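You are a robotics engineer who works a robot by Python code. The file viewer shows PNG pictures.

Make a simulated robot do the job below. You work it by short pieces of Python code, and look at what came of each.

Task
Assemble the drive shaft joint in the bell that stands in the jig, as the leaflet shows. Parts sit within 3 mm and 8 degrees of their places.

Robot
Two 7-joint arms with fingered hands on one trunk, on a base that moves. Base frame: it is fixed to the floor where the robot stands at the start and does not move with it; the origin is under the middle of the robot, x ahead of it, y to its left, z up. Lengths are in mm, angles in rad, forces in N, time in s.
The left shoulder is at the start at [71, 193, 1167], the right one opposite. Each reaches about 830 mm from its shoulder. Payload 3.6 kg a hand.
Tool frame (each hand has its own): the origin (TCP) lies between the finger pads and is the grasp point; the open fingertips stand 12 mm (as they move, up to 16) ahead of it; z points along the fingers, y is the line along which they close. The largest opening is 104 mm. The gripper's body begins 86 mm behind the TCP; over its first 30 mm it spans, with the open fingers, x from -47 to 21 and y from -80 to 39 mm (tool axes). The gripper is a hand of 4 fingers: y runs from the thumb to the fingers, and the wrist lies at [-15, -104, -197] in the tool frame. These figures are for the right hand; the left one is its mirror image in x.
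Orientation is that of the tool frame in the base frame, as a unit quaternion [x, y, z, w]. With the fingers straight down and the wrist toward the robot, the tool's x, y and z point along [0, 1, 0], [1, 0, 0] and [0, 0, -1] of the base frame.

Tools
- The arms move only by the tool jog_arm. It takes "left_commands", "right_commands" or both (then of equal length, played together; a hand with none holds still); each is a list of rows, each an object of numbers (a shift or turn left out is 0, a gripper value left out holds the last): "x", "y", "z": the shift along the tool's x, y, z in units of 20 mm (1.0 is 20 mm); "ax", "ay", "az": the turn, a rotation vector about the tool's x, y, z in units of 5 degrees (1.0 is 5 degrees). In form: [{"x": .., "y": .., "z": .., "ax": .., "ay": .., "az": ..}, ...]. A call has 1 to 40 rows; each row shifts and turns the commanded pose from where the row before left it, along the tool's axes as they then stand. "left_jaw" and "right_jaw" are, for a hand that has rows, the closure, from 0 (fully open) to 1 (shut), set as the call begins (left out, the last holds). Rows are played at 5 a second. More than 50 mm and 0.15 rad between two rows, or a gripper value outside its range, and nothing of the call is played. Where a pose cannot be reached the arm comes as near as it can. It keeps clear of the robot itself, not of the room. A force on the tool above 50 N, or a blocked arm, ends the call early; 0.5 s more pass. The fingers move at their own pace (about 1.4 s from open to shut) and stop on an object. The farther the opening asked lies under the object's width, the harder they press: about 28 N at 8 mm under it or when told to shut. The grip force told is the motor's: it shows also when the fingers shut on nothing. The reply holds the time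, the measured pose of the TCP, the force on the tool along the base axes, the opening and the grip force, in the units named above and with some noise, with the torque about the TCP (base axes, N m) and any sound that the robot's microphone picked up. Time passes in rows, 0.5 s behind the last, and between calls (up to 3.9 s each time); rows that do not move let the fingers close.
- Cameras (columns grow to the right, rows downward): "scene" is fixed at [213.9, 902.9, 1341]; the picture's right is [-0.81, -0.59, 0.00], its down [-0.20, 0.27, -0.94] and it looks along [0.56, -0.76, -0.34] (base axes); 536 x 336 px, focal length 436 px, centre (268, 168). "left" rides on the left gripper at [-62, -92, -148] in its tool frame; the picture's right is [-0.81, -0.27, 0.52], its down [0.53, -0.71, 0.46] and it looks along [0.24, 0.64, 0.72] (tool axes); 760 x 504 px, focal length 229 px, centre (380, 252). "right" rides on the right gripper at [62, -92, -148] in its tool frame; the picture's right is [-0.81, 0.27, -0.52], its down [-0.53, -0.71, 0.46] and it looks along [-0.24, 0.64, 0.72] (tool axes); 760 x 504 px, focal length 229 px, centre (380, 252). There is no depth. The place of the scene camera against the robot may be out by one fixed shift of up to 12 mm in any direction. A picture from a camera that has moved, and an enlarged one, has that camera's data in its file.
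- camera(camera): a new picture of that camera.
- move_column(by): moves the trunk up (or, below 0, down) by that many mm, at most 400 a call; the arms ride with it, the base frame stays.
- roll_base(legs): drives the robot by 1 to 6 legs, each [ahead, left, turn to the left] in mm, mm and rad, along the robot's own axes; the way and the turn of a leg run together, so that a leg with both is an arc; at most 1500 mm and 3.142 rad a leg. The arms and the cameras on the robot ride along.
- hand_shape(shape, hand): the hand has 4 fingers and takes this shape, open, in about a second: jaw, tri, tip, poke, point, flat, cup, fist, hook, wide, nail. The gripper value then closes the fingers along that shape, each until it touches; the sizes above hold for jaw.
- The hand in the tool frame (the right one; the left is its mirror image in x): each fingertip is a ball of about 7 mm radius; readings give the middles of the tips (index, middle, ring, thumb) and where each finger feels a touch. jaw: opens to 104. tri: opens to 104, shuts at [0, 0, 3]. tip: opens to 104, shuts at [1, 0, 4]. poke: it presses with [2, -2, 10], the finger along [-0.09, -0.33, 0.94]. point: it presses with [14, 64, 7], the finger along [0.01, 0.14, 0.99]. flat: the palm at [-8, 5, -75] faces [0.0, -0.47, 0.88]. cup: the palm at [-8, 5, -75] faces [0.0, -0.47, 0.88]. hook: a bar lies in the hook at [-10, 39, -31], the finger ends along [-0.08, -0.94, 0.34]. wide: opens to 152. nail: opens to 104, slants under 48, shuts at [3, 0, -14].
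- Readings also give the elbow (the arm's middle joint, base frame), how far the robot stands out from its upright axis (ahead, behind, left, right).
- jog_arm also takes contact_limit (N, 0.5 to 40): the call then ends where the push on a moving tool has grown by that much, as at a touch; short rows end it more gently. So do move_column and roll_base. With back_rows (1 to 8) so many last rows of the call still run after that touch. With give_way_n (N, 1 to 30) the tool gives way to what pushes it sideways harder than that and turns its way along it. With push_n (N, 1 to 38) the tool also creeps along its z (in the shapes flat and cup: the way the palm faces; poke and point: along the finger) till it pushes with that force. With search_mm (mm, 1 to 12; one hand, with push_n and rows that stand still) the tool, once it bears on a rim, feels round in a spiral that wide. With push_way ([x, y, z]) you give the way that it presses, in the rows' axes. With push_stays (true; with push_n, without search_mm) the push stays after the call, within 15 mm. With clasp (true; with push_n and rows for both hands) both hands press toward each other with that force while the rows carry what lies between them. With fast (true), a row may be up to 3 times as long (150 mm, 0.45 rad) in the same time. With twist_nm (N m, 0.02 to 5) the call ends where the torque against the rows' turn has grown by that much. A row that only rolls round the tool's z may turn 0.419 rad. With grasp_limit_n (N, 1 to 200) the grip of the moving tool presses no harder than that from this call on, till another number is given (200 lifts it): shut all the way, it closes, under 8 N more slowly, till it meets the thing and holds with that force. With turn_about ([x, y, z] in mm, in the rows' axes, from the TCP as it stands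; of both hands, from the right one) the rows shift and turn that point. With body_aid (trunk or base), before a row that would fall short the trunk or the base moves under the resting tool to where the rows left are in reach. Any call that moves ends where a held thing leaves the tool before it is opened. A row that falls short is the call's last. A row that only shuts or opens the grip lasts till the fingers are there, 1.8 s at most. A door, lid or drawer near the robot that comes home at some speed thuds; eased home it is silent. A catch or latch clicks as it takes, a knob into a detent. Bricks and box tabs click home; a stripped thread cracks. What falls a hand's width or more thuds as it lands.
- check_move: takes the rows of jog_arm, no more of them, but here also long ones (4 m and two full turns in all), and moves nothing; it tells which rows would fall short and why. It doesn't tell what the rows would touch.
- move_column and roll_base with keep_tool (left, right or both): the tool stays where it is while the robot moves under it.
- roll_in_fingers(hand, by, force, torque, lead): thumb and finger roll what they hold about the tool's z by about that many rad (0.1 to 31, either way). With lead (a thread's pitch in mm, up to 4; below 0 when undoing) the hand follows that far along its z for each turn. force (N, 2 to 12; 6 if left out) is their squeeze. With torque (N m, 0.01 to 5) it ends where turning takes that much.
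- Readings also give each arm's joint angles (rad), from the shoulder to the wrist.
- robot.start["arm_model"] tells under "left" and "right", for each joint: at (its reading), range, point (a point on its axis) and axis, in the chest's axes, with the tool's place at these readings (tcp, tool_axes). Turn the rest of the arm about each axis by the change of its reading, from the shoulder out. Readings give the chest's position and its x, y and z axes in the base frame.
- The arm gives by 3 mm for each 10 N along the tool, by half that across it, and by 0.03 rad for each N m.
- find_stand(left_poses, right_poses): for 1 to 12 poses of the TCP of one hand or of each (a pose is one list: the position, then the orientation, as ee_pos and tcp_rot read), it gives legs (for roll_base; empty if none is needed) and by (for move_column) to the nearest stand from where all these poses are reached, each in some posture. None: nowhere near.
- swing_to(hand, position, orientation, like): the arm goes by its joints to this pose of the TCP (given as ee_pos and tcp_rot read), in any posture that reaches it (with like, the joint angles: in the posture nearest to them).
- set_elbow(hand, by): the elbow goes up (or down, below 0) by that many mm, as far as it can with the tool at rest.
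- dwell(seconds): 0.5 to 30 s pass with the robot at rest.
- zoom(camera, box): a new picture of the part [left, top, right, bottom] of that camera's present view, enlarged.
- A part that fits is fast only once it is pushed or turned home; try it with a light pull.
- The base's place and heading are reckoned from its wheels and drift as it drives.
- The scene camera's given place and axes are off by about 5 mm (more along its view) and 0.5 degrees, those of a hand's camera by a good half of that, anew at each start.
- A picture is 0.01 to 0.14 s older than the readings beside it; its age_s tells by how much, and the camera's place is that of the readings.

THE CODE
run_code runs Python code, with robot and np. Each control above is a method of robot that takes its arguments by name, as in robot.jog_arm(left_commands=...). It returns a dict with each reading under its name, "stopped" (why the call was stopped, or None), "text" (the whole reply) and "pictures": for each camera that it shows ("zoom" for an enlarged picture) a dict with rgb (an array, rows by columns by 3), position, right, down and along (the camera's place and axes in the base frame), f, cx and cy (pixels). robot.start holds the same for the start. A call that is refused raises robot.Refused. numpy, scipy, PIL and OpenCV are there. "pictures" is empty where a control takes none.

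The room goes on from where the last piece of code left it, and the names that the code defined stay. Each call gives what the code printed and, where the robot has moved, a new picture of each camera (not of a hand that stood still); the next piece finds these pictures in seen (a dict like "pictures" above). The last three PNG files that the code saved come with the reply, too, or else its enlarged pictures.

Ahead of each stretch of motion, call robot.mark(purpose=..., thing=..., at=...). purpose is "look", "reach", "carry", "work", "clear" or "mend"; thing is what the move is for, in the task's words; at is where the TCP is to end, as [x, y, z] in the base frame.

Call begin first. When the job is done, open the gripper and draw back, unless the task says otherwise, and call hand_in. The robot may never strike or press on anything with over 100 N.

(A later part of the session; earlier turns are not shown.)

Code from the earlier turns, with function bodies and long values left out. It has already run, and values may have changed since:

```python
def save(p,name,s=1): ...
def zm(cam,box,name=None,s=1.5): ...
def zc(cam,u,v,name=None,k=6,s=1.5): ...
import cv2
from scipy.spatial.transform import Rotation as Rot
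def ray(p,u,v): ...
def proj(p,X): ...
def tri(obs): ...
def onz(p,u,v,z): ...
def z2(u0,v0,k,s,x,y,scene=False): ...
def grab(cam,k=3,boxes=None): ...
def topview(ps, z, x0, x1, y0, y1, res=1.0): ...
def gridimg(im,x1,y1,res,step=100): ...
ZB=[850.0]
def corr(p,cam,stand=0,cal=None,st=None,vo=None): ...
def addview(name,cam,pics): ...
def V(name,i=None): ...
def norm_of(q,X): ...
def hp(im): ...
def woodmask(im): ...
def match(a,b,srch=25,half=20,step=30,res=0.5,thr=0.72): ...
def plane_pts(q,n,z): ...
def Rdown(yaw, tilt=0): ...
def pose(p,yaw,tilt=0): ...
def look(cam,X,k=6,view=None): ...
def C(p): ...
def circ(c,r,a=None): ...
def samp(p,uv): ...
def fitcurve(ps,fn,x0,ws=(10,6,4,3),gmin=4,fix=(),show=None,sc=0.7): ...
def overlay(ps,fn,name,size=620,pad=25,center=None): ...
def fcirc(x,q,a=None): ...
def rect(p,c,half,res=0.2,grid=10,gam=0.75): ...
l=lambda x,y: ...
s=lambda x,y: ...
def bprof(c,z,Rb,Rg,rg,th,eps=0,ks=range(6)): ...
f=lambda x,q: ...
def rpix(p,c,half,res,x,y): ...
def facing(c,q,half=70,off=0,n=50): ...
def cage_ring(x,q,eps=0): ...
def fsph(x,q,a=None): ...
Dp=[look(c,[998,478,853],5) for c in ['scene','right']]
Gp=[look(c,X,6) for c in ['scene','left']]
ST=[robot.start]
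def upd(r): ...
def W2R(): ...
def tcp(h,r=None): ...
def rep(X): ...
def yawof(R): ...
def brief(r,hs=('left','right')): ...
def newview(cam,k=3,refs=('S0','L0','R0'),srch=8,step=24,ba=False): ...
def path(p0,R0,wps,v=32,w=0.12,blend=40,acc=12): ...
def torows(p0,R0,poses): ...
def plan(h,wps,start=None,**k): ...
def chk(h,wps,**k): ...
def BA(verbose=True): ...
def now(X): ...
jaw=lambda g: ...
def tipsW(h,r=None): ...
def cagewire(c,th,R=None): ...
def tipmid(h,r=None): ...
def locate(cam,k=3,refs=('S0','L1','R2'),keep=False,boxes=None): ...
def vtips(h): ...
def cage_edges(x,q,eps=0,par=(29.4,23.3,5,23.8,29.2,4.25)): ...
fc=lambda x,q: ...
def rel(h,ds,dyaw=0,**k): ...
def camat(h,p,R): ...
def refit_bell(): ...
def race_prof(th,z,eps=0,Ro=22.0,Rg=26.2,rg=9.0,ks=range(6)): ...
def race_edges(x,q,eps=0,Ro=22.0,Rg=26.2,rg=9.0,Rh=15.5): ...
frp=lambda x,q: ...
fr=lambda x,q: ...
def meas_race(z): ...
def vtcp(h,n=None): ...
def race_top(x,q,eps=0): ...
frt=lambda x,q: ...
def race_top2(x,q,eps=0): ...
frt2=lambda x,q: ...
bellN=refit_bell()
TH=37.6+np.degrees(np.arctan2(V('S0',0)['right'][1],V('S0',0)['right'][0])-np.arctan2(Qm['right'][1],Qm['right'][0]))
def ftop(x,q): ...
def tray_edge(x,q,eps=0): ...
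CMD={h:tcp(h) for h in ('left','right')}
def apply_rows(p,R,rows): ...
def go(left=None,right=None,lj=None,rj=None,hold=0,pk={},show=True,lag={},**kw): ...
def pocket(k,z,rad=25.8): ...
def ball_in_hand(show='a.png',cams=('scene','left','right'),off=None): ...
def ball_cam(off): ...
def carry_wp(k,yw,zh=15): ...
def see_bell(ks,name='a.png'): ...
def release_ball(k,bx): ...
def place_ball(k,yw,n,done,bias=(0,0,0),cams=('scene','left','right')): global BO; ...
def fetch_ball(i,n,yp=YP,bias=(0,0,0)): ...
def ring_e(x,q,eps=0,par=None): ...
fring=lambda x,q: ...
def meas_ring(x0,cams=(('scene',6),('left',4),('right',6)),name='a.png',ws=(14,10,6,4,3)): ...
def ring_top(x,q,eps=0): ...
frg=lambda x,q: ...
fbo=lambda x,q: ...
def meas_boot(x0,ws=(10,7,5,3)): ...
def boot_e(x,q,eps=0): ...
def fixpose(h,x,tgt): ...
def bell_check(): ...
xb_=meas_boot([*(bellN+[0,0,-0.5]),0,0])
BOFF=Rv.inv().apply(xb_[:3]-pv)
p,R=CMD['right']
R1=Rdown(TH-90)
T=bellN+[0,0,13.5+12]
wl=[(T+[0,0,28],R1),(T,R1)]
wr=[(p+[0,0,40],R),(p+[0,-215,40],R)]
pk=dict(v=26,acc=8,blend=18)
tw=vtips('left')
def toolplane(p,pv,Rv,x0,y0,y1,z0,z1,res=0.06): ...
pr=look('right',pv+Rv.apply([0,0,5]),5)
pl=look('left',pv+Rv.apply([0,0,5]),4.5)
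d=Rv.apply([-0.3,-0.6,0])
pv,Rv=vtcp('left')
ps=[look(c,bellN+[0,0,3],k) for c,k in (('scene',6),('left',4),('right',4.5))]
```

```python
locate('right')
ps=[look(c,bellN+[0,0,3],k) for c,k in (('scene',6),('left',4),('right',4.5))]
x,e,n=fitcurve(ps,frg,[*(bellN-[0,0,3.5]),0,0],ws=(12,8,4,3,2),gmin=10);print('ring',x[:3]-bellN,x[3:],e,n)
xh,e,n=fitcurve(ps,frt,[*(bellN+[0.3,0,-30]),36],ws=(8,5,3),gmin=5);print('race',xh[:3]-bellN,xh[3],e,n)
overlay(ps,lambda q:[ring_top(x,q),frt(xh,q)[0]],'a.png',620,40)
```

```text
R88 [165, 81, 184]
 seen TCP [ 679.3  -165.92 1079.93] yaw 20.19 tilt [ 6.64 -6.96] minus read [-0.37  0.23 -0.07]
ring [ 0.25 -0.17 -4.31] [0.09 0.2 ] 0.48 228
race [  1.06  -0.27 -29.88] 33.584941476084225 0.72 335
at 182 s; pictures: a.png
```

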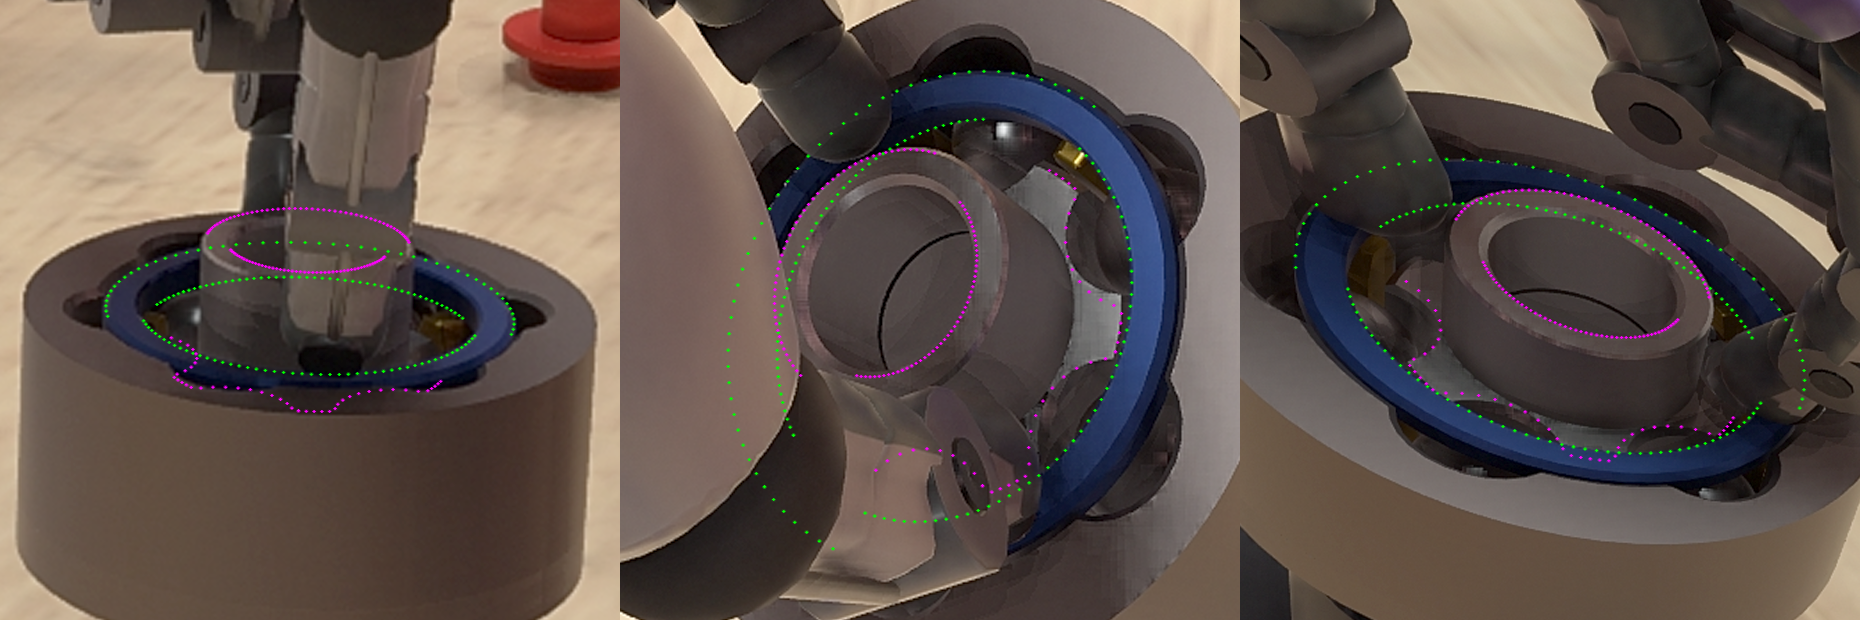

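```python
pv,Rv=vtcp('left');s=Rv.apply([0,-13.5,0])
robot.mark(purpose='work',thing='inner race',at=rep(pv+s+[0,0,10]))
r=go(left=rel('left',[[0,0,15],s+[0,0,15]],v=10,acc=6,blend=3),show=False)
r=go(left=rel('left',[[0,0,-9]],v=2.5,acc=2.5),contact_limit=7)
locate('left');pv,Rv=vtcp('left');print('bell axis in tool',Rv.inv().apply(bellN-pv))
ps=[look(c,bellN+[0,0,3],k) for c,k in (('scene',6),('left',4),('right',4.5))]
xh,e,n=fitcurve(ps,frt,[*(bellN+[0.8,0,-30]),35],ws=(8,5,3),gmin=5);print('race',xh[:3]-bellN,xh[3],e,n)
overlay(ps,lambda q:[circ(bellN,42)[::6]],'a.png',620,10)
```

```text
left read-cmd [-1.08 -1.45  2.8 ]
rows 5
STOPPED: stopped in row 5 (left hand): the force on the tool changed by as much as was asked; the commanded pose now lies on the row's line, as far along as the tool got
left t 185.3 [672.51  57.84 996.6 ] yaw -52.69 z-axis [0.4 0. ] F [0.3, -0.4, 1.4] gap 36.3 grip 0.0
   tips [[-1.8, 25.9, 3.4], [9.3, -3.6, -47.5], [24.9, -7.1, -55.4], [0.1, -26.1, 3.1]] q [-0.44, 2.323, 0.939, 2.283, 1.436, -0.62, 0.607] elbow [520.1, 403.0, 1295.4]
   | left_touch: [[-2.1, 27.2, 11.8], -, -, -]
   | right_touch: [[7.0, 14.0, 3.6], [-7.0, 14.7, 5.5], -, [-0.2, -15.8, 3.2]]
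   | left joints allow a turn about the tool's z of: [1.571, -1.047]
   | stopped in row 5 (left hand): the force on the tool changed by as much as was asked; the commanded pose now lies on the row's line, as far along as the tool got
L89 [250, 258, 258]
 seen TCP [673.83  59.38 996.7 ] yaw -52.76 tilt [ 0.2 -0.1] minus read [1.32 1.54 0.1 ]
bell axis in tool [-0.6  12.9  23.11]
race [  0.89  -0.13 -29.78] 33.731443890216624 0.72 341
at 185 s; pictures: scene, left, a.png
```

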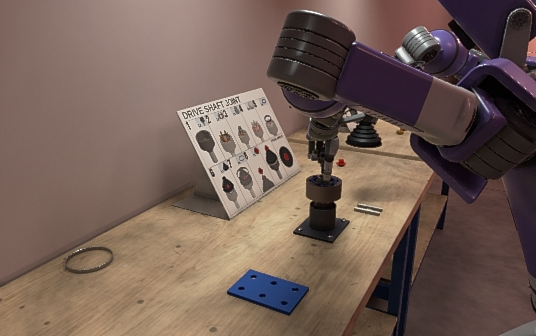

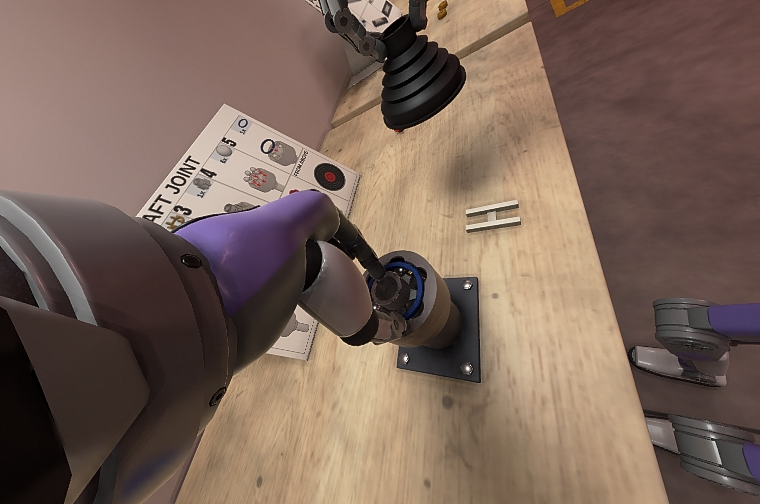

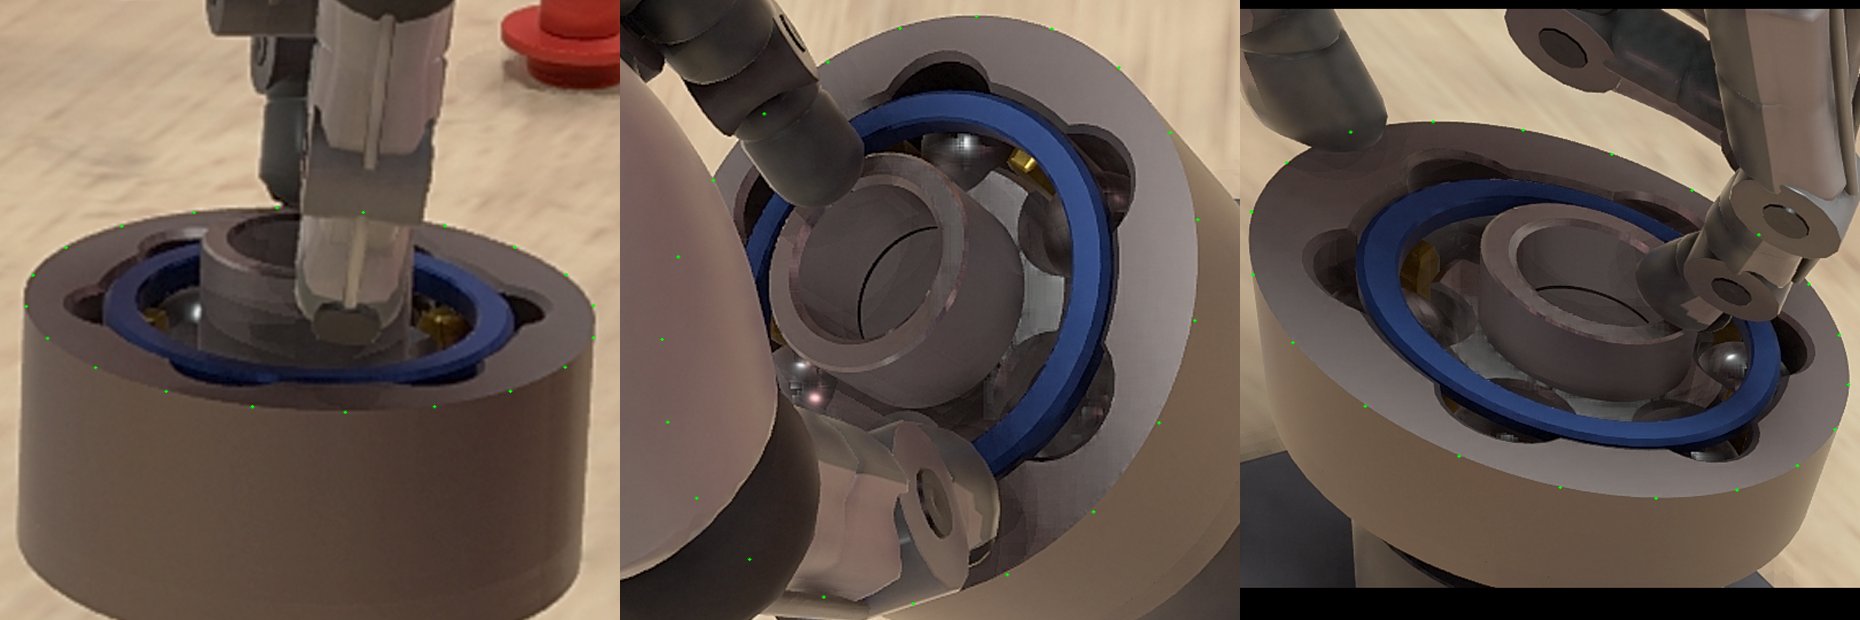

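```python
locate('right');pv,Rv=vtcp('right')
c0=pv+Rv.apply(BOFF);xb_=meas_boot([*c0,0.6,-0.5])
pn,Rn=fixpose('right',xb_,bellN+[0,0,5]);p,R=CMD['right'];pn=pn+(p-tcp('right')[0])
pl_,Rl=CMD['left']
wl=[(pl_+[0,0,35],Rl),([690,310,1040],Rdown(-30))];wr=[(np.r_[pn[:2],p[2]],Rn),(pn,Rn)];pk=dict(v=26,acc=7,blend=18)
robot.mark(purpose='carry',thing='boot',at=rep(pn-[0,0,17]))
r=go(left=wl,right=wr,lj=0,pk=pk,lag={'right':5},hold=1)
locate('right');locate('left');xb_=meas_boot([*(bellN+[0,0,5]),0,0])
```

```text
R90 [173, 88, 192]
 seen TCP [ 679.49 -166.11 1079.88] yaw 20.17 tilt [ 6.63 -6.95] minus read [-0.37  0.24 -0.12]
boot [   1.36 -215.53   40.1 ] tilt [ 0.75 -0.52] 0.23 405
left read-cmd [1.69 2.48 0.9 ]
right read-cmd [ 0.97 -0.06 -0.1 ]
rows 20
left t 189.5 [ 691.69  312.48 1040.9 ] yaw -30.14 z-axis [-0.5 -0. ] F [0.1, -0.3, -0.4] gap 97.4 grip 0.1
   tips [[0.4, 58.3, 1.2], [9.3, -3.6, -47.5], [24.9, -7.1, -55.4], [-0.5, -58.9, 2.0]] q [-0.084, 1.602, 0.805, 2.096, 1.691, -1.115, 0.038] elbow [356.3, 501.0, 1179.1]
right t 189.5 [ 679.53   50.16 1045.3 ] yaw 20.23 z-axis [ 5.9 -8.1] F [0.2, -0.3, -0.8] gap 22.3 grip 22.1
   tips [[8.2, 17.8, 3.1], [-8.9, 17.6, 3.2], [-24.9, -4.6, -65.6], [0.5, -21.6, 2.8]] q [2.203, 0.288, -1.447, 2.15, -2.084, 1.721, -1.751] elbow [628.8, -257.0, 1212.6]
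   | right_touch: [[7.2, 13.9, 4.2], [-7.7, 14.8, 4.9], -, [0.3, -16.8, 2.7]]
   | left joints allow a turn about the tool's z of: [2.967, -2.967]
   | right joints allow a turn about the tool's z of: [5.061, -0.873]
R91 [408, 328, 338]
 seen TCP [ 678.78   50.24 1044.5 ] yaw 20.20 tilt [ 5.99 -8.04] minus read [-0.74  0.09 -0.8 ]
L92 [348, 257, 289]
 seen TCP [ 691.53  312.92 1039.42] yaw -30.12 tilt [-0.58 -0.09] minus read [-0.16  0.44 -1.48]
boot [-0.63 -0.57  4.98] tilt [-0.09  0.96] 0.23 342
at 202 s; pictures: scene, right, left, a.png
```

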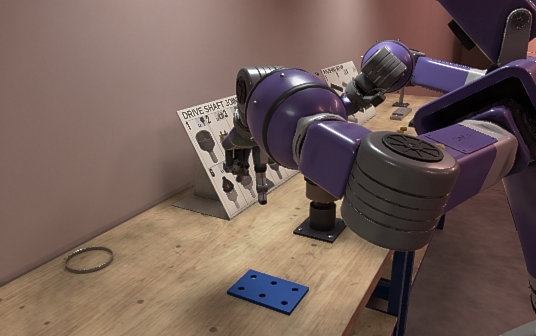

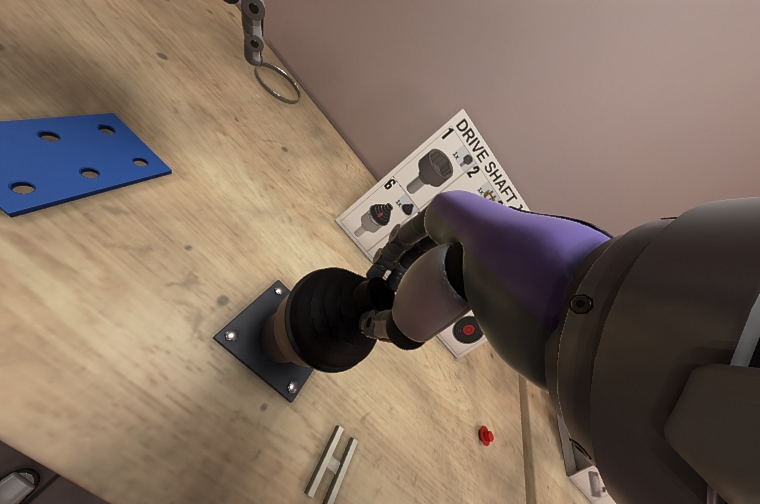

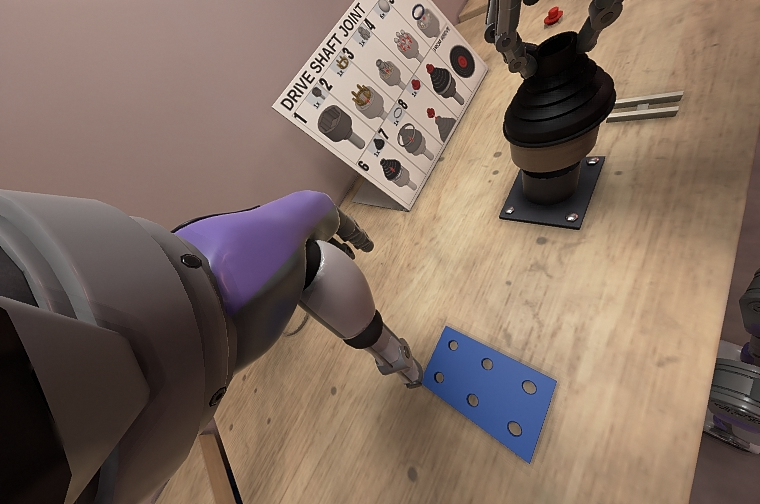

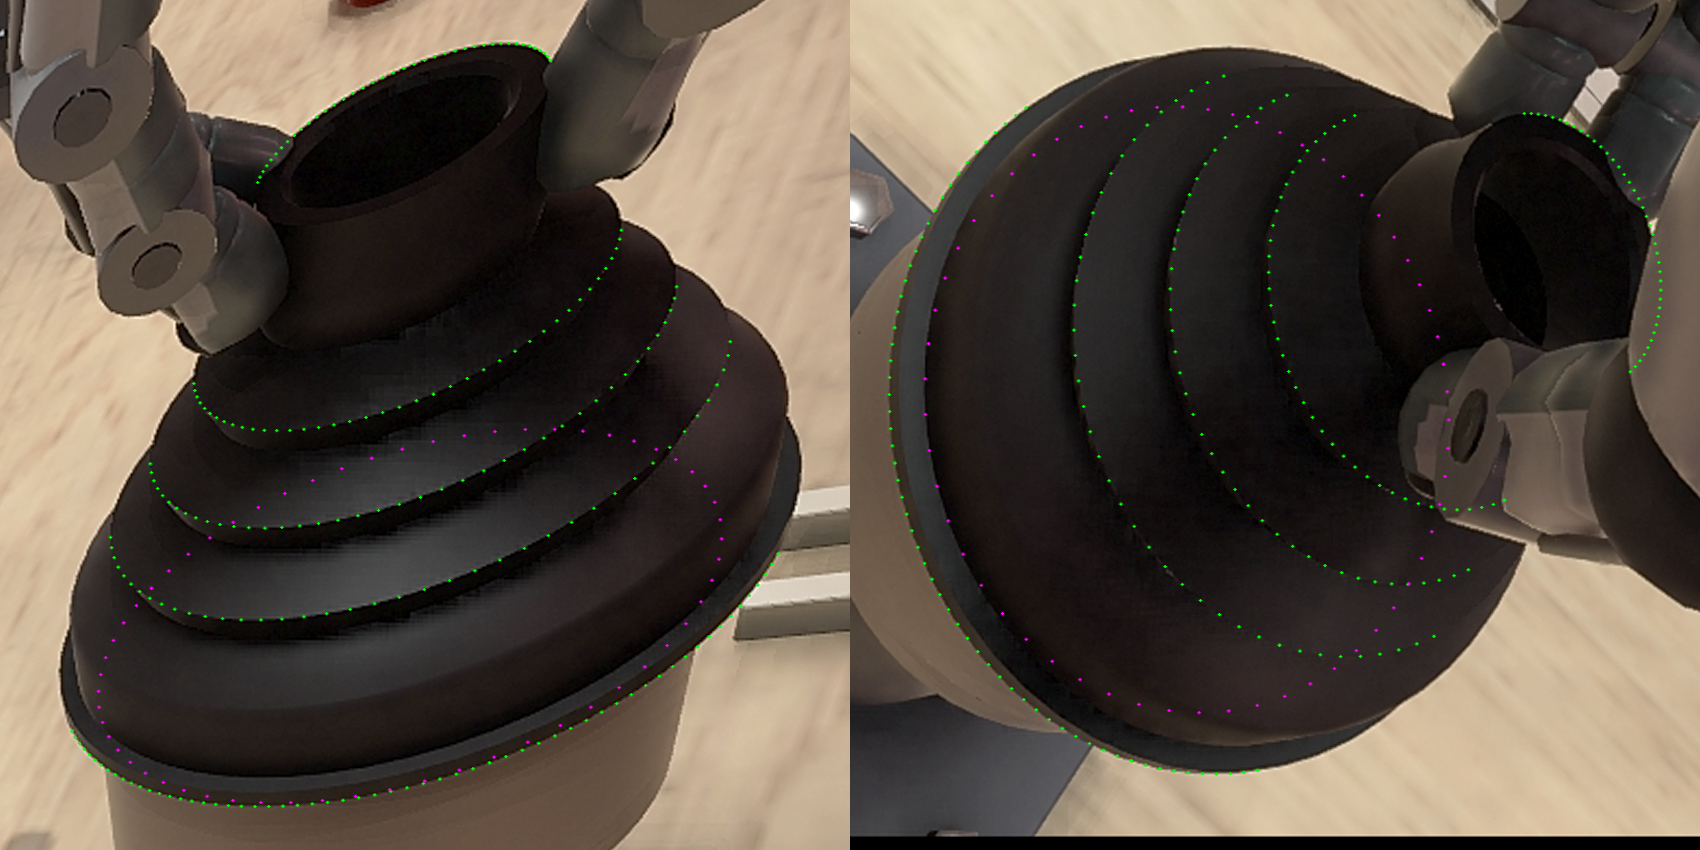

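```python
pn,Rn=fixpose('right',xb_,bellN+[0,0,2.0])
rows=plan('right',[(pn,Rn),(pn-[0,0,20],Rn)],v=2.8,w=0.02,acc=2.8,blend=0.5);print(len(rows))
r=go(right=rows,contact_limit=5)
locate('right');xb_=meas_boot([*(bellN+[0,0,-12.5]),0,0],ws=(14,10,7,5,3))
```

```text
9
right read-cmd [1.14 0.89 5.64]
rows 9
STOPPED: stopped in row 9 (right hand): the force on the tool changed by as much as was asked; the commanded pose now lies on the row's line, as far along as the tool got
right t 206.0 [ 679.52   51.66 1028.  ] yaw 20.17 z-axis [ 7.  -8.1] F [-0.2, -0.5, 1.1] gap 22.4 grip 22.0
   tips [[9.0, 17.5, 3.1], [-10.2, 17.5, 4.0], [-24.9, -4.6, -65.6], [-0.6, -19.5, 3.2]] q [2.178, 0.288, -1.489, 2.173, -2.143, 1.712, -1.721] elbow [628.4, -254.6, 1205.5]
   | right_touch: [[5.4, 15.0, 4.1], [-6.4, 15.3, 5.3], -, [-1.1, -15.5, 3.1]]
   | right joints allow a turn about the tool's z of: [5.061, -0.873]
   | heard: snap
   | stopped in row 9 (right hand): the force on the tool changed by as much as was asked; the commanded pose now lies on the row's line, as far along as the tool got
R93 [405, 347, 339]
 seen TCP [ 678.62   50.58 1027.62] yaw 20.23 tilt [ 6.97 -7.97] minus read [-0.9  -1.08 -0.38]
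boot [  0.46  -0.15 -12.02] tilt [-0.01 -0.04] 0.22 316
at 213 s; pictures: scene, right, a.png
```

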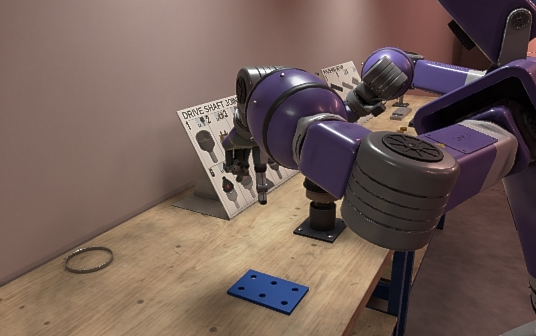

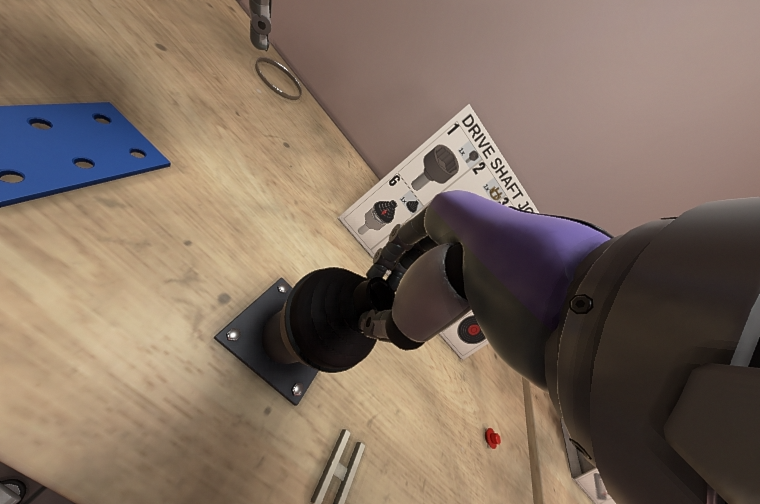

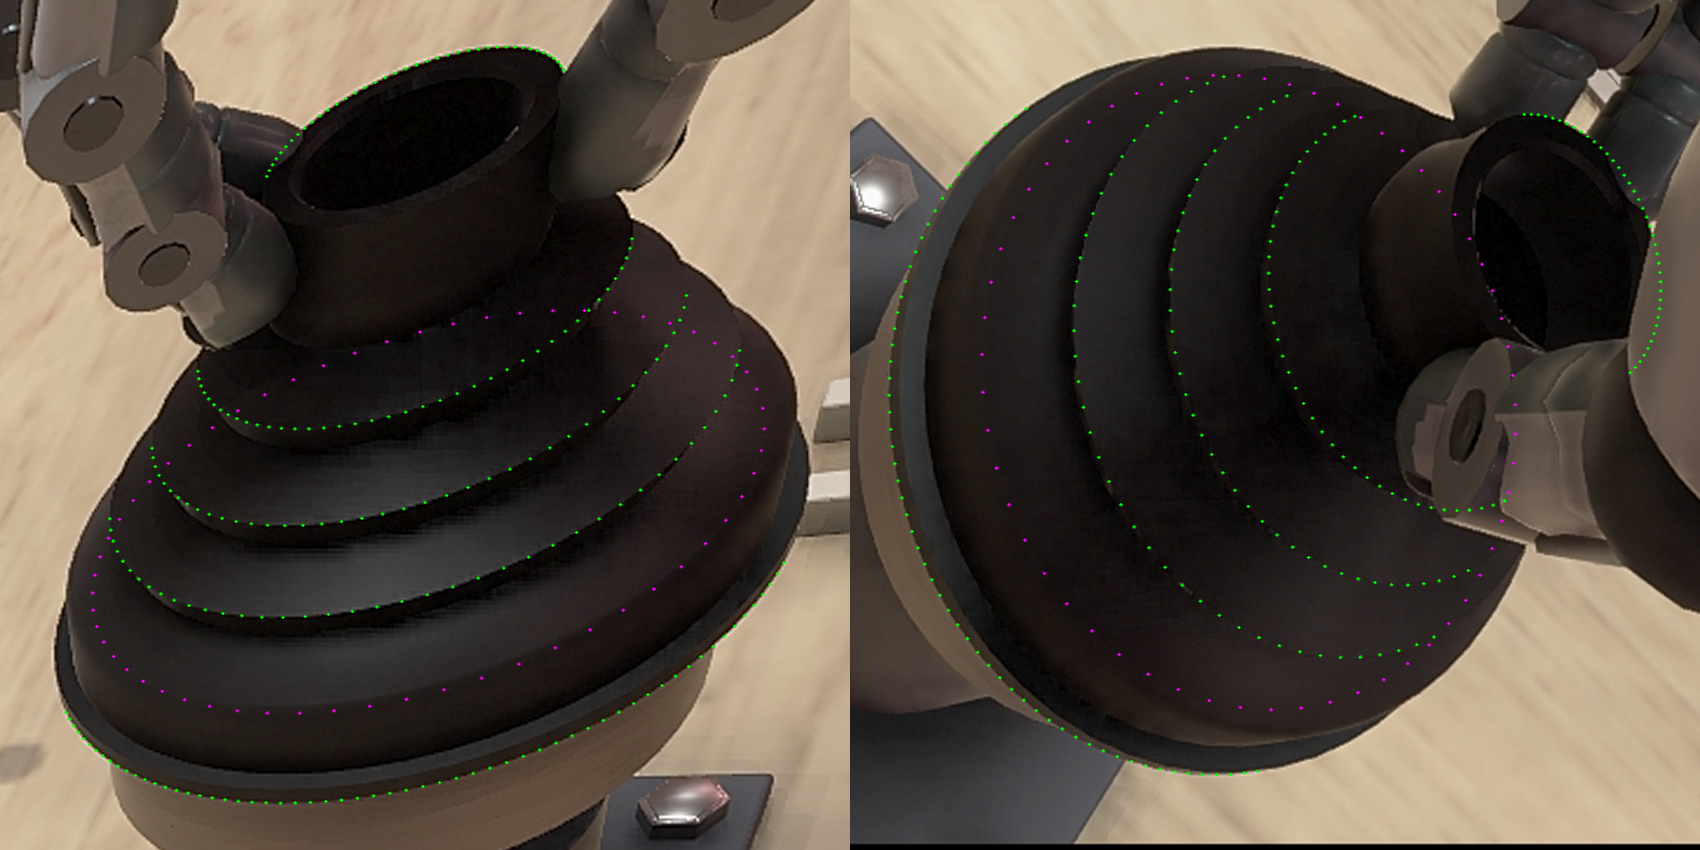

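```python
bd=now([1000.15,470.56,850.34]);pg=now([856.69,-391.51,850.34]);print(bd,pg)
Dq=Dp+[look('right',bd,6)]
def band_e(x,q,eps=0,par=None):
    h,Ro,Ri=par if par is not None else x[5:8]
    c=np.array(x[:3]);R=Rot.from_rotvec(np.radians([x[3],x[4],0]));ql={'position':R.inv().apply(q['position']-c)};o=[0,0]
    P=[circ([0,0,0],Ro,facing(o,ql,88)+eps),circ([0,0,h],Ro,facing(o,ql,88,180)+eps),circ([0,0,0],Ri,facing(o,ql,65,180)+eps),circ([0,0,h],Ri,facing(o,ql,65)+eps)]
    return R.apply(np.concatenate(P))+c
xd,e,n=fitcurve(Dq,lambda x,q:(band_e(x,q),band_e(x,q,.01)),[*bd,0,0,8,48.3,46],ws=(2,2,1.5),gmin=5,fix=(3,4),show='a.png');print(xd,e,n)
save(gridimg(topview(V('S0'),ZB[0],900,1120,300,620,0.4),1120,620,0.4,20),'b.png')
def P_(X,yw): return pose(rep(X),yw)
for yb in (30,45,60):
  for yp in (-20,-50):
    LP=[P_(bd+[0,0,12],yb),P_(bd+[0,0,70],yb),P_(bellN+[0,0,0],yp),P_(bellN+[0,0,85],yp)]
    print(yb,yp,robot.find_stand(left_poses=LP)['text'].replace('\n',' '),'|',robot.find_stand(left_poses=LP,right_poses=[P_(pg+[0,0,22],0),P_(bellN+[0,0,70],45),P_(bellN+[0,0,100],45)])['text'].replace('\n',' '))
print(ST[0]['robot x, y, heading'],ST[0]['chest position'],ST[0]['stands out'],ST[0]['trunk travel left (down, up)'])
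```

```text
[1004.9   467.81  848.56] [ 856.81 -395.12  848.56]
[1005.05  468.01  848.7     0.      0.      7.23   47.74   46.16] 0.23 553
30 -20 legs: [[150.0, 150.0, 0.0], [0.0, 0.0, -0.262]] by: 100.0 | legs: None by: None
30 -50 legs: [[150.0, 225.0, 0.0], [0.0, 0.0, -0.262]] by: 100.0 | legs: [[0.0, 75.0, 0.0], [0.0, 0.0, -0.262]] by: -100.0
45 -20 legs: [[150.0, 150.0, 0.0], [0.0, 0.0, -0.262]] by: 100.0 | legs: None by: None
45 -50 legs: [[150.0, 225.0, 0.0], [0.0, 0.0, -0.262]] by: 100.0 | legs: [[0.0, 75.0, 0.0], [0.0, 0.0, -0.262]] by: -100.0
60 -20 legs: [[150.0, 225.0, 0.0], [0.0, 0.0, -0.524]] by: 100.0 | legs: None by: None
60 -50 legs: [[150.0, 225.0, 0.0], [0.0, 0.0, -0.524]] by: 100.0 | legs: None by: None
[250.9, -1.9, -0.006] [304.7, -1.7, 1176.9] [502.0, 260.0, 569.0, 315.0] [-400.0, 136.0]
at 220 s; pictures: scene, a.png, b.png
```

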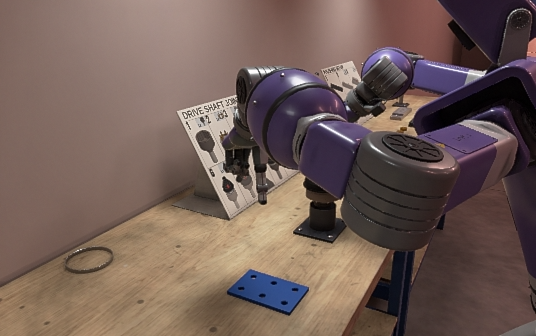

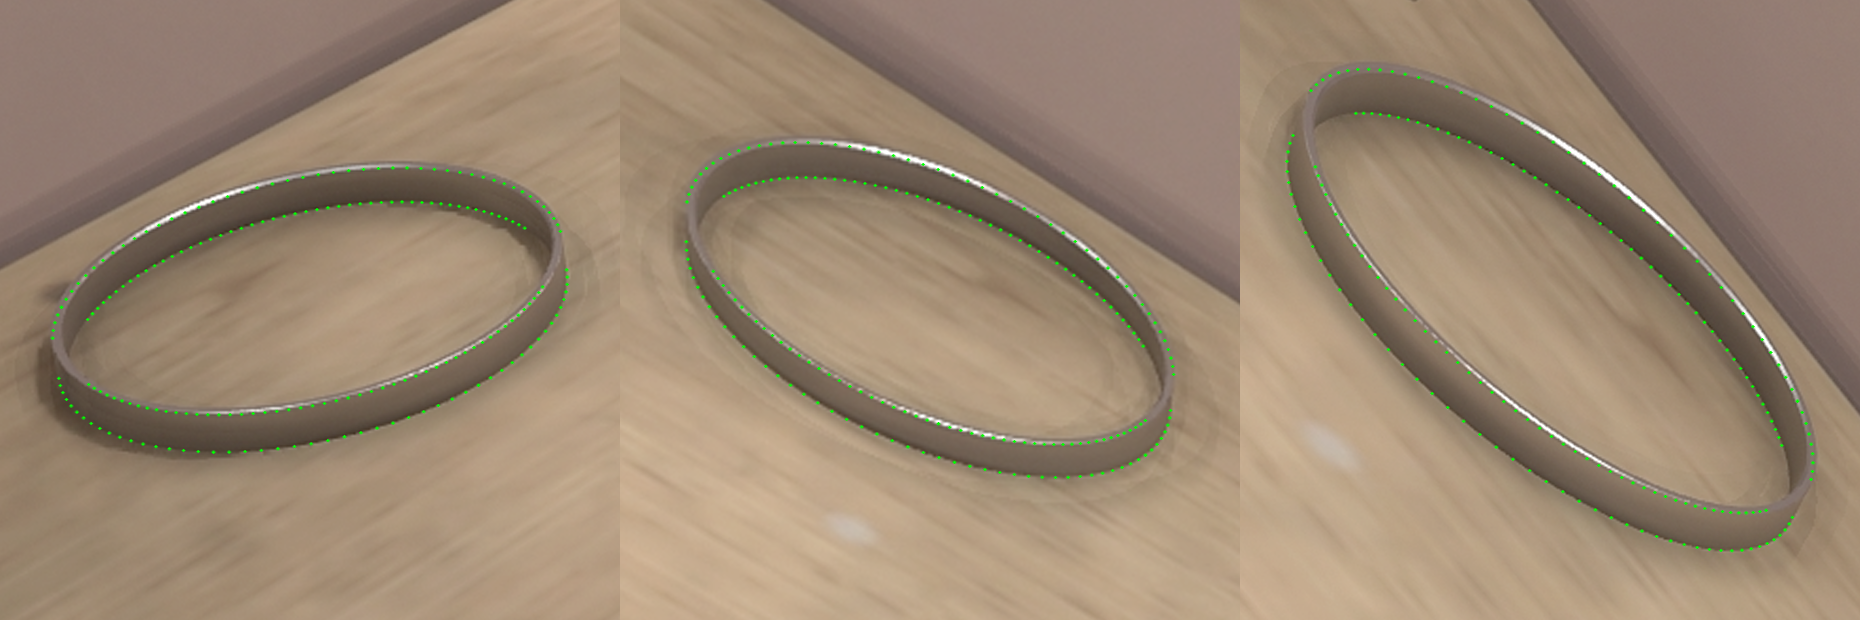

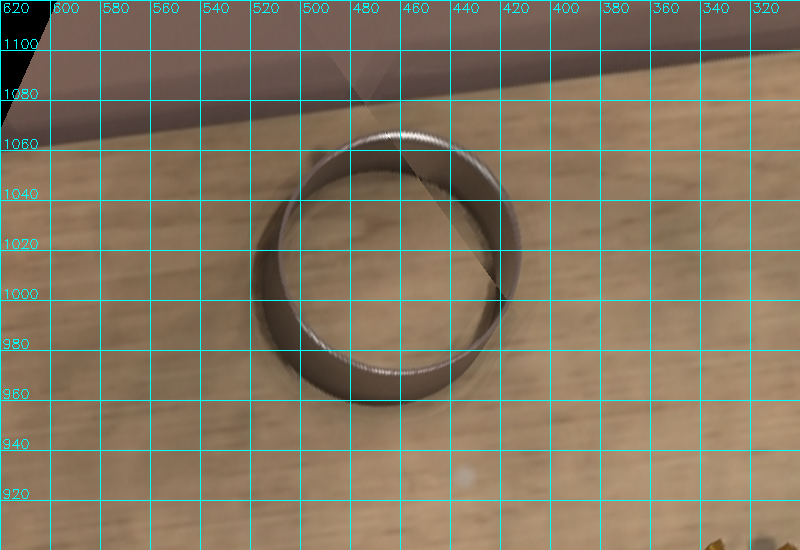

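```python
for yb in (0,15,30,45):
    print(yb,robot.check_move(left_commands=plan('left',[(bd+[0,0,60],Rdown(yb)),(bd+[0,0,12],None)],v=150,w=.5,acc=150,blend=0))['text'].split('\n')[0])
    print('   ',robot.find_stand(left_poses=[P_(bd+[0,0,12],yb),P_(bd+[0,0,70],yb)])['text'].replace('\n',' '))
```

```text
0 left hand would fall short: row 3, 4 (row 3: joint 2 at its end (1 is at the shoulder); short by 27.0 mm and 0.035 rad; no clear posture reaches the last pose from here; it does with the base 100.0 mm ahead and 0.0 to the left and the trunk moved by -150.0; with body_aid the robot looks for a place from which the rows are in reach)
    legs: [[150.0, 150.0, 0.0]] by: 0.0
15 left hand would fall short: row 3, 4 (row 3: joint 1, 2 at its end (1 is at the shoulder); short by 12.0 mm and 0.017 rad; the last pose is in reach with the trunk moved by -250.0 mm; with body_aid the robot looks for a place from which the rows are in reach)
    legs: [[150.0, 75.0, 0.0]] by: 0.0
30 left hand would fall short: row 3, 4 (row 3: joint 2 at its end (1 is at the shoulder); short by 9.0 mm and 0.017 rad; the last pose is in reach with the trunk moved by -200.0 mm; with body_aid the robot looks for a place from which the rows are in reach)
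    legs: [[150.0, 75.0, 0.0]] by: 0.0
45 left hand would fall short: row 3, 4 (row 3: joint 2 at its end (1 is at the shoulder); short by 9.0 mm and 0.035 rad; the last pose is in reach with the trunk moved by -250.0 mm; with body_aid the robot looks for a place from which the rows are in reach)
    legs: [[150.0, 75.0, 0.0]] by: 0.0
at 225 s; pictures: scene
```

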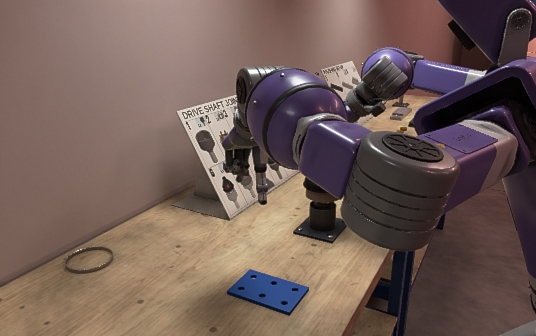

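```python
locate('right')
Gq=Gp+[look('right',pg+[0,0,12],6),look('left',pg+[0,0,12],6)]
def plug_e(x,q,eps=0,par=None):
    rk,hk,rf,hf,tf,rs=par if par is not None else x[5:11]
    c=np.array(x[:3]);R=Rot.from_rotvec(np.radians([x[3],x[4],0]));cam=R.inv().apply(q['position']-c);ql={'position':cam};o=[0,0];a0=np.arctan2(cam[1],cam[0])
    P=[circ([0,0,hk-.4],rk-.3,facing(o,ql,75,180,24)+eps),circ([0,0,hf],rf,facing(o,ql,88,180,50)+eps),circ([0,0,hf-tf],rf,facing(o,ql,88,0,50)+eps),circ([0,0,hf],rk,facing(o,ql,70,0,20)+eps)]
    for s in (-1,1):
        a=a0+s*np.pi/2;P.append(np.array([rk*np.cos(a),rk*np.sin(a),0])+np.array([0,0,1.])*(np.linspace(hf+3,hk-2,8)+eps*20)[:,None])
    return R.apply(np.concatenate(P))+c
xp,e,n=fitcurve(Gq,lambda x,q:(plug_e(x,q),plug_e(x,q,.01)),[*pg,0,0,8.8,24,17,11,2.5,11.3],ws=(4,3,2),gmin=6,fix=(2,3,4,10));print(xp,e,n)
overlay(Gq,lambda q:[plug_e(xp,q)],'a.png',480,15)
PLUG=tuple(xp[5:11]);fpl=lambda x,q:(plug_e(x,q,0,PLUG),plug_e(x,q,.01,PLUG))
qS=V('S0',0)
for u,v in ((503,230),(517,280),(525,320),(497,150),(470,178)):
    o,d=ray(dict(qS,f=436.5,cx=268,cy=168),u,v);print((u,v),[(o+d*(y-o[1])/d[1]).round() for y in (100,40)])
```

```text
R94 [380, 319, 325]
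 seen TCP [ 679.39   50.66 1025.81] yaw 20.14 tilt [ 6.84 -8.09] minus read [-0.13 -0.99 -2.19]
[ 857.49 -396.05  848.56    0.      0.      8.88   23.78   16.92   11.07    2.86   11.3 ] 0.24 492
(503, 230) [array([296., 100., 984.]), array([302.,  40., 957.])]
(517, 280) [array([260., 100., 896.]), array([262.,  40., 862.])]
(525, 320) [array([235., 100., 822.]), array([235.,  40., 783.])]
(497, 150) [array([ 328.,  100., 1125.]), array([ 336.,   40., 1108.])]
(470, 178) [array([ 363.,  100., 1067.]), array([ 373.,   40., 1046.])]
at 233 s; pictures: a.png
```

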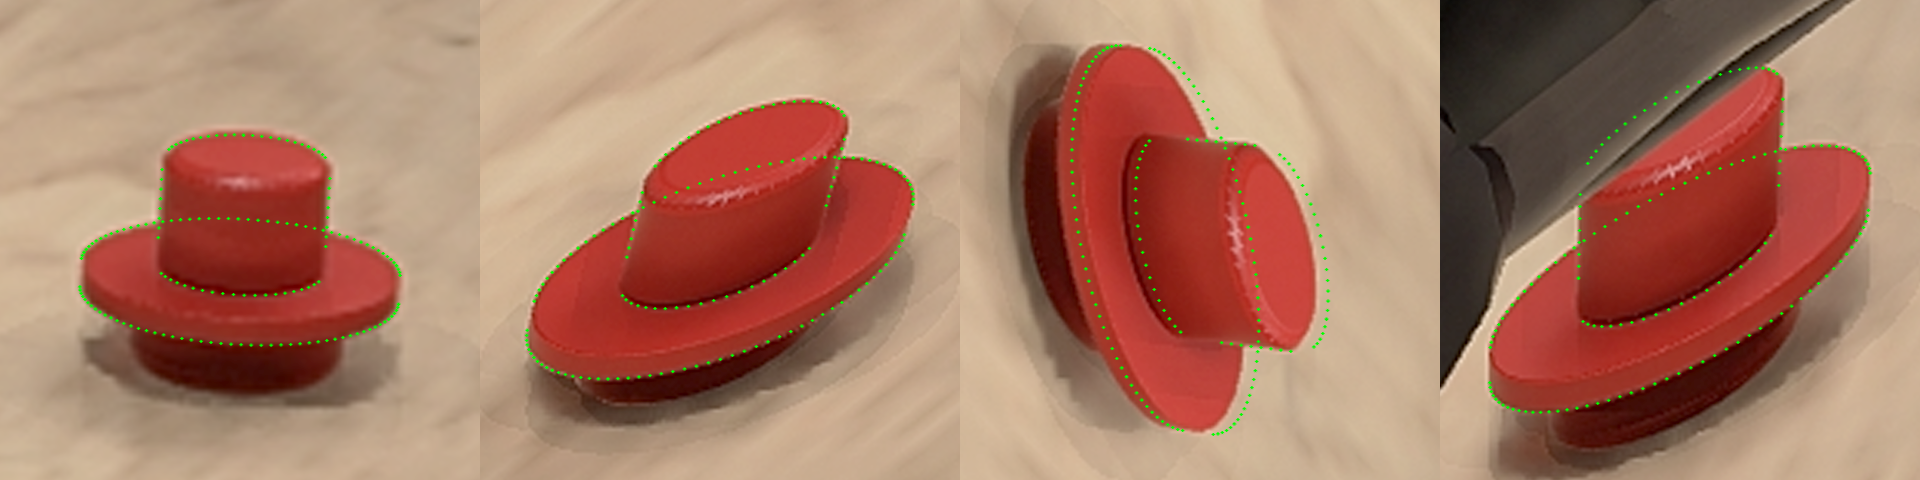

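```python
pg=xp[:3].copy()
robot.mark(purpose='clear',thing='boot',at=rep(tcp('right')[0]+[0,0,35]))
r=go(right=[{'x':0}],rj=jaw(42))
Rg=Rdown(-10);TP=pg+[0,0,25]-Rg.apply([0,-0.8,0])
p,R=CMD['right']
wr=[(p+[0,0,40],R),(TP+[-40,70,130],Rdown(-5)),(TP+[0,0,60],Rg),(TP+[0,0,7],Rg)];pk=dict(v=30,acc=8,blend=22)
t=robot.check_move(right_commands=plan('right',wr,start=CMD['right'],**pk))['text'];print(t[:150])
if t.startswith('every row'):
    robot.mark(purpose='reach',thing='plug',at=rep(TP))
    r=go(right=wr,pk=pk,hold=1)
    locate('right',refs=('S0','L1','R4'));pv,Rv=vtcp('right');d=TP-pv;print('correct',d)
    pr=look('right',pg+[0,0,20],5);tw=vtips('right')
    overlay([pr],lambda q:[plug_e(xp,q),np.concatenate([fsph([*tw[i],7],q)[0] for i in (0,1,3)])],'a.png',800,15)
```

```text
right read-cmd [ 0.3 -0.3 -0.6]
rows 1
right t 234.3 [ 679.82   51.36 1027.4 ] yaw 20.32 z-axis [ 7.  -7.8] F [-1.0, 0.4, -0.3] gap 42.0 grip 0.1
   tips [[9.9, 28.0, 4.3], [-7.9, 28.8, 3.7], [-25.4, -6.2, -57.5], [0.1, -30.2, 3.1]] q [2.178, 0.284, -1.489, 2.173, -2.142, 1.714, -1.721] elbow [627.8, -256.5, 1204.4]
   | left_mean force: [-0.02, 0.04, 0.08]
   | right_mean force: [1.02, -0.83, 0.43]
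   | right joints allow a turn about the tool's z of: [5.061, -0.873]
every row is in reach
right fingertips at the last pose, as now bent (base frame): [[888.0, -394.0, 874.0], [886.0, -411.0, 874.0], [848.0, -422.0, 93
right read-cmd [-0.25  1.11 -1.26]
rows 25
right t 240.3 [ 858.03 -395.08  879.3 ] yaw -9.70 z-axis [0.  0.3] F [0.3, -0.1, -0.1] gap 42.7 grip 0.0
   tips [[9.9, 28.0, 4.3], [-7.9, 28.8, 3.7], [-25.2, -6.3, -54.6], [-0.3, -28.9, 3.8]] q [1.803, 1.127, -1.492, 1.47, -2.063, 0.864, -2.447] elbow [475.1, -464.9, 1127.3]
   | right joints allow a turn about the tool's z of: [1.92, -0.175]
R95 [34, 38, 23]
 seen TCP [ 858.15 -395.63  878.74] yaw -9.89 tilt [-0.07  0.31] minus read [ 0.12 -0.55 -0.56]
correct [ 0.13 -0.56 -5.18]
at 247 s; pictures: scene, right, a.png
```

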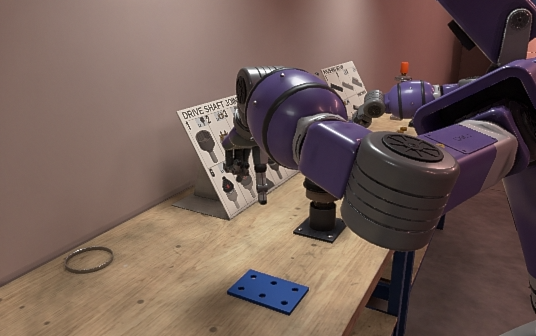

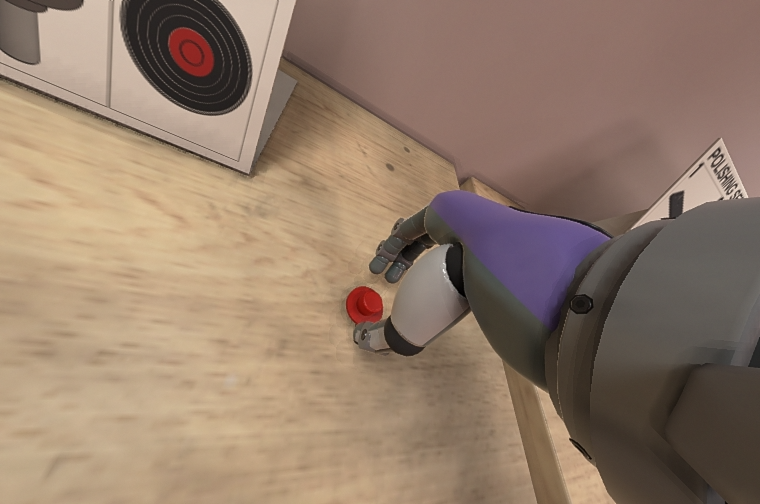

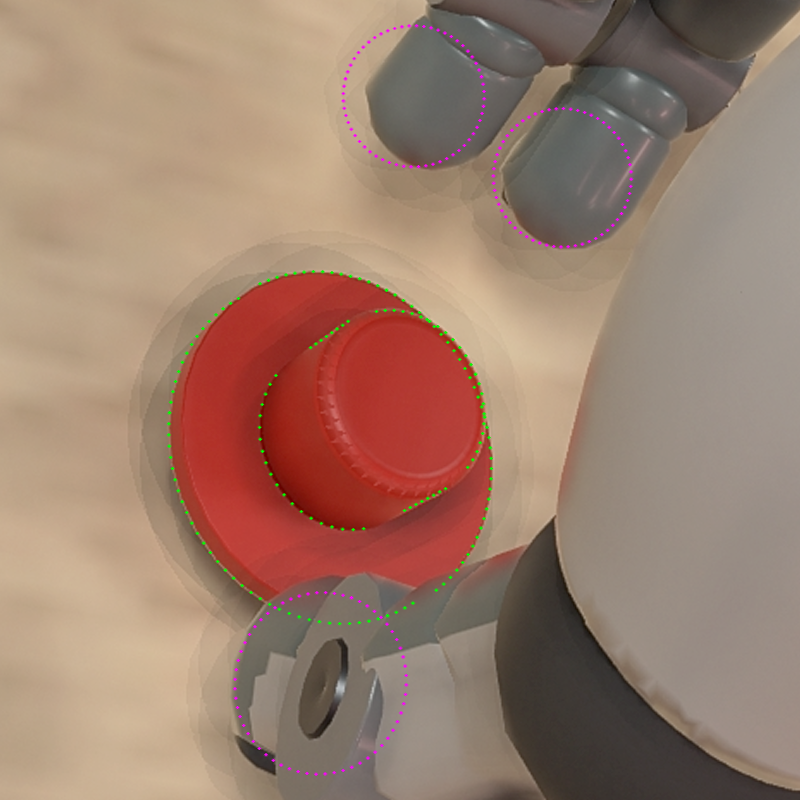

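```python
TP=pg+[0,0,24.5]-Rv.apply([0,1.0,0]);d=TP-pv;print(d)
r=go(right=rel('right',[d],v=4,acc=3),rj=jaw(30),hold=1,show=False)
locate('right',refs=('S0','L1','R4'));pv,Rv=vtcp('right');d=TP-pv;print('left over',d)
rows=rel('right',[d])+[{'x':0}]*6 if np.abs(d).max()>0.6 else [{'x':0}]*3
r=go(right=rows,rj=1,grasp_limit_n=8)
locate('right',refs=('S0','L1','R4'));pv,Rv=vtcp('right')
pr=look('right',pg+[0,0,15],6);x,e,n=fitcurve([pr],fpl,xp[:5],ws=(12,8,5,3),gmin=8);print(x[:3]-pg,x[3:],e,n,'in tool',Rv.inv().apply(x[:3]-pv))
overlay([pr],lambda q:[fpl(x,q)[0]],'a.png',800,80)
```

```text
[-1.64 -0.25 -5.68]
R96 [35, 41, 26]
 seen TCP [ 856.57 -395.71  872.62] yaw -9.88 tilt [-0.04  0.32] minus read [-0.97  1.18 -0.28]
left over [-0.06 -0.17  0.44]
right read-cmd [ 0.82 -0.32 -0.85]
rows 3
right t 257.2 [ 857.63 -396.68  873.3 ] yaw -9.70 z-axis [0.  0.3] F [0.7, -0.1, 0.8] gap 10.5 grip 5.5
   tips [[9.4, 12.1, 4.8], [-8.6, 10.1, 4.7], [-24.9, -7.2, -59.6], [0.7, -15.5, 3.3]] q [1.791, 1.127, -1.496, 1.471, -2.072, 0.85, -2.438] elbow [475.3, -462.2, 1126.4]
   | left_mean force: [0.15, 0.09, -0.06]
   | right_mean force: [0.09, -0.15, 0.4]
   | right_touch: [[4.4, 8.5, 4.7], [-5.6, 5.7, 4.1], -, [0.2, -10.2, 3.4]]
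   | right joints allow a turn about the tool's z of: [1.92, -0.175]
R97 [40, 37, 24]
 seen TCP [ 856.58 -395.65  873.  ] yaw -9.86 tilt [-0.03  0.32] minus read [-1.05  1.04 -0.3 ]
[ 0.05 -1.02  0.81] [-4.12 -0.96] 0.49 96 in tool [-1.37  1.22 23.62]
at 264 s; pictures: scene, right, a.png
```

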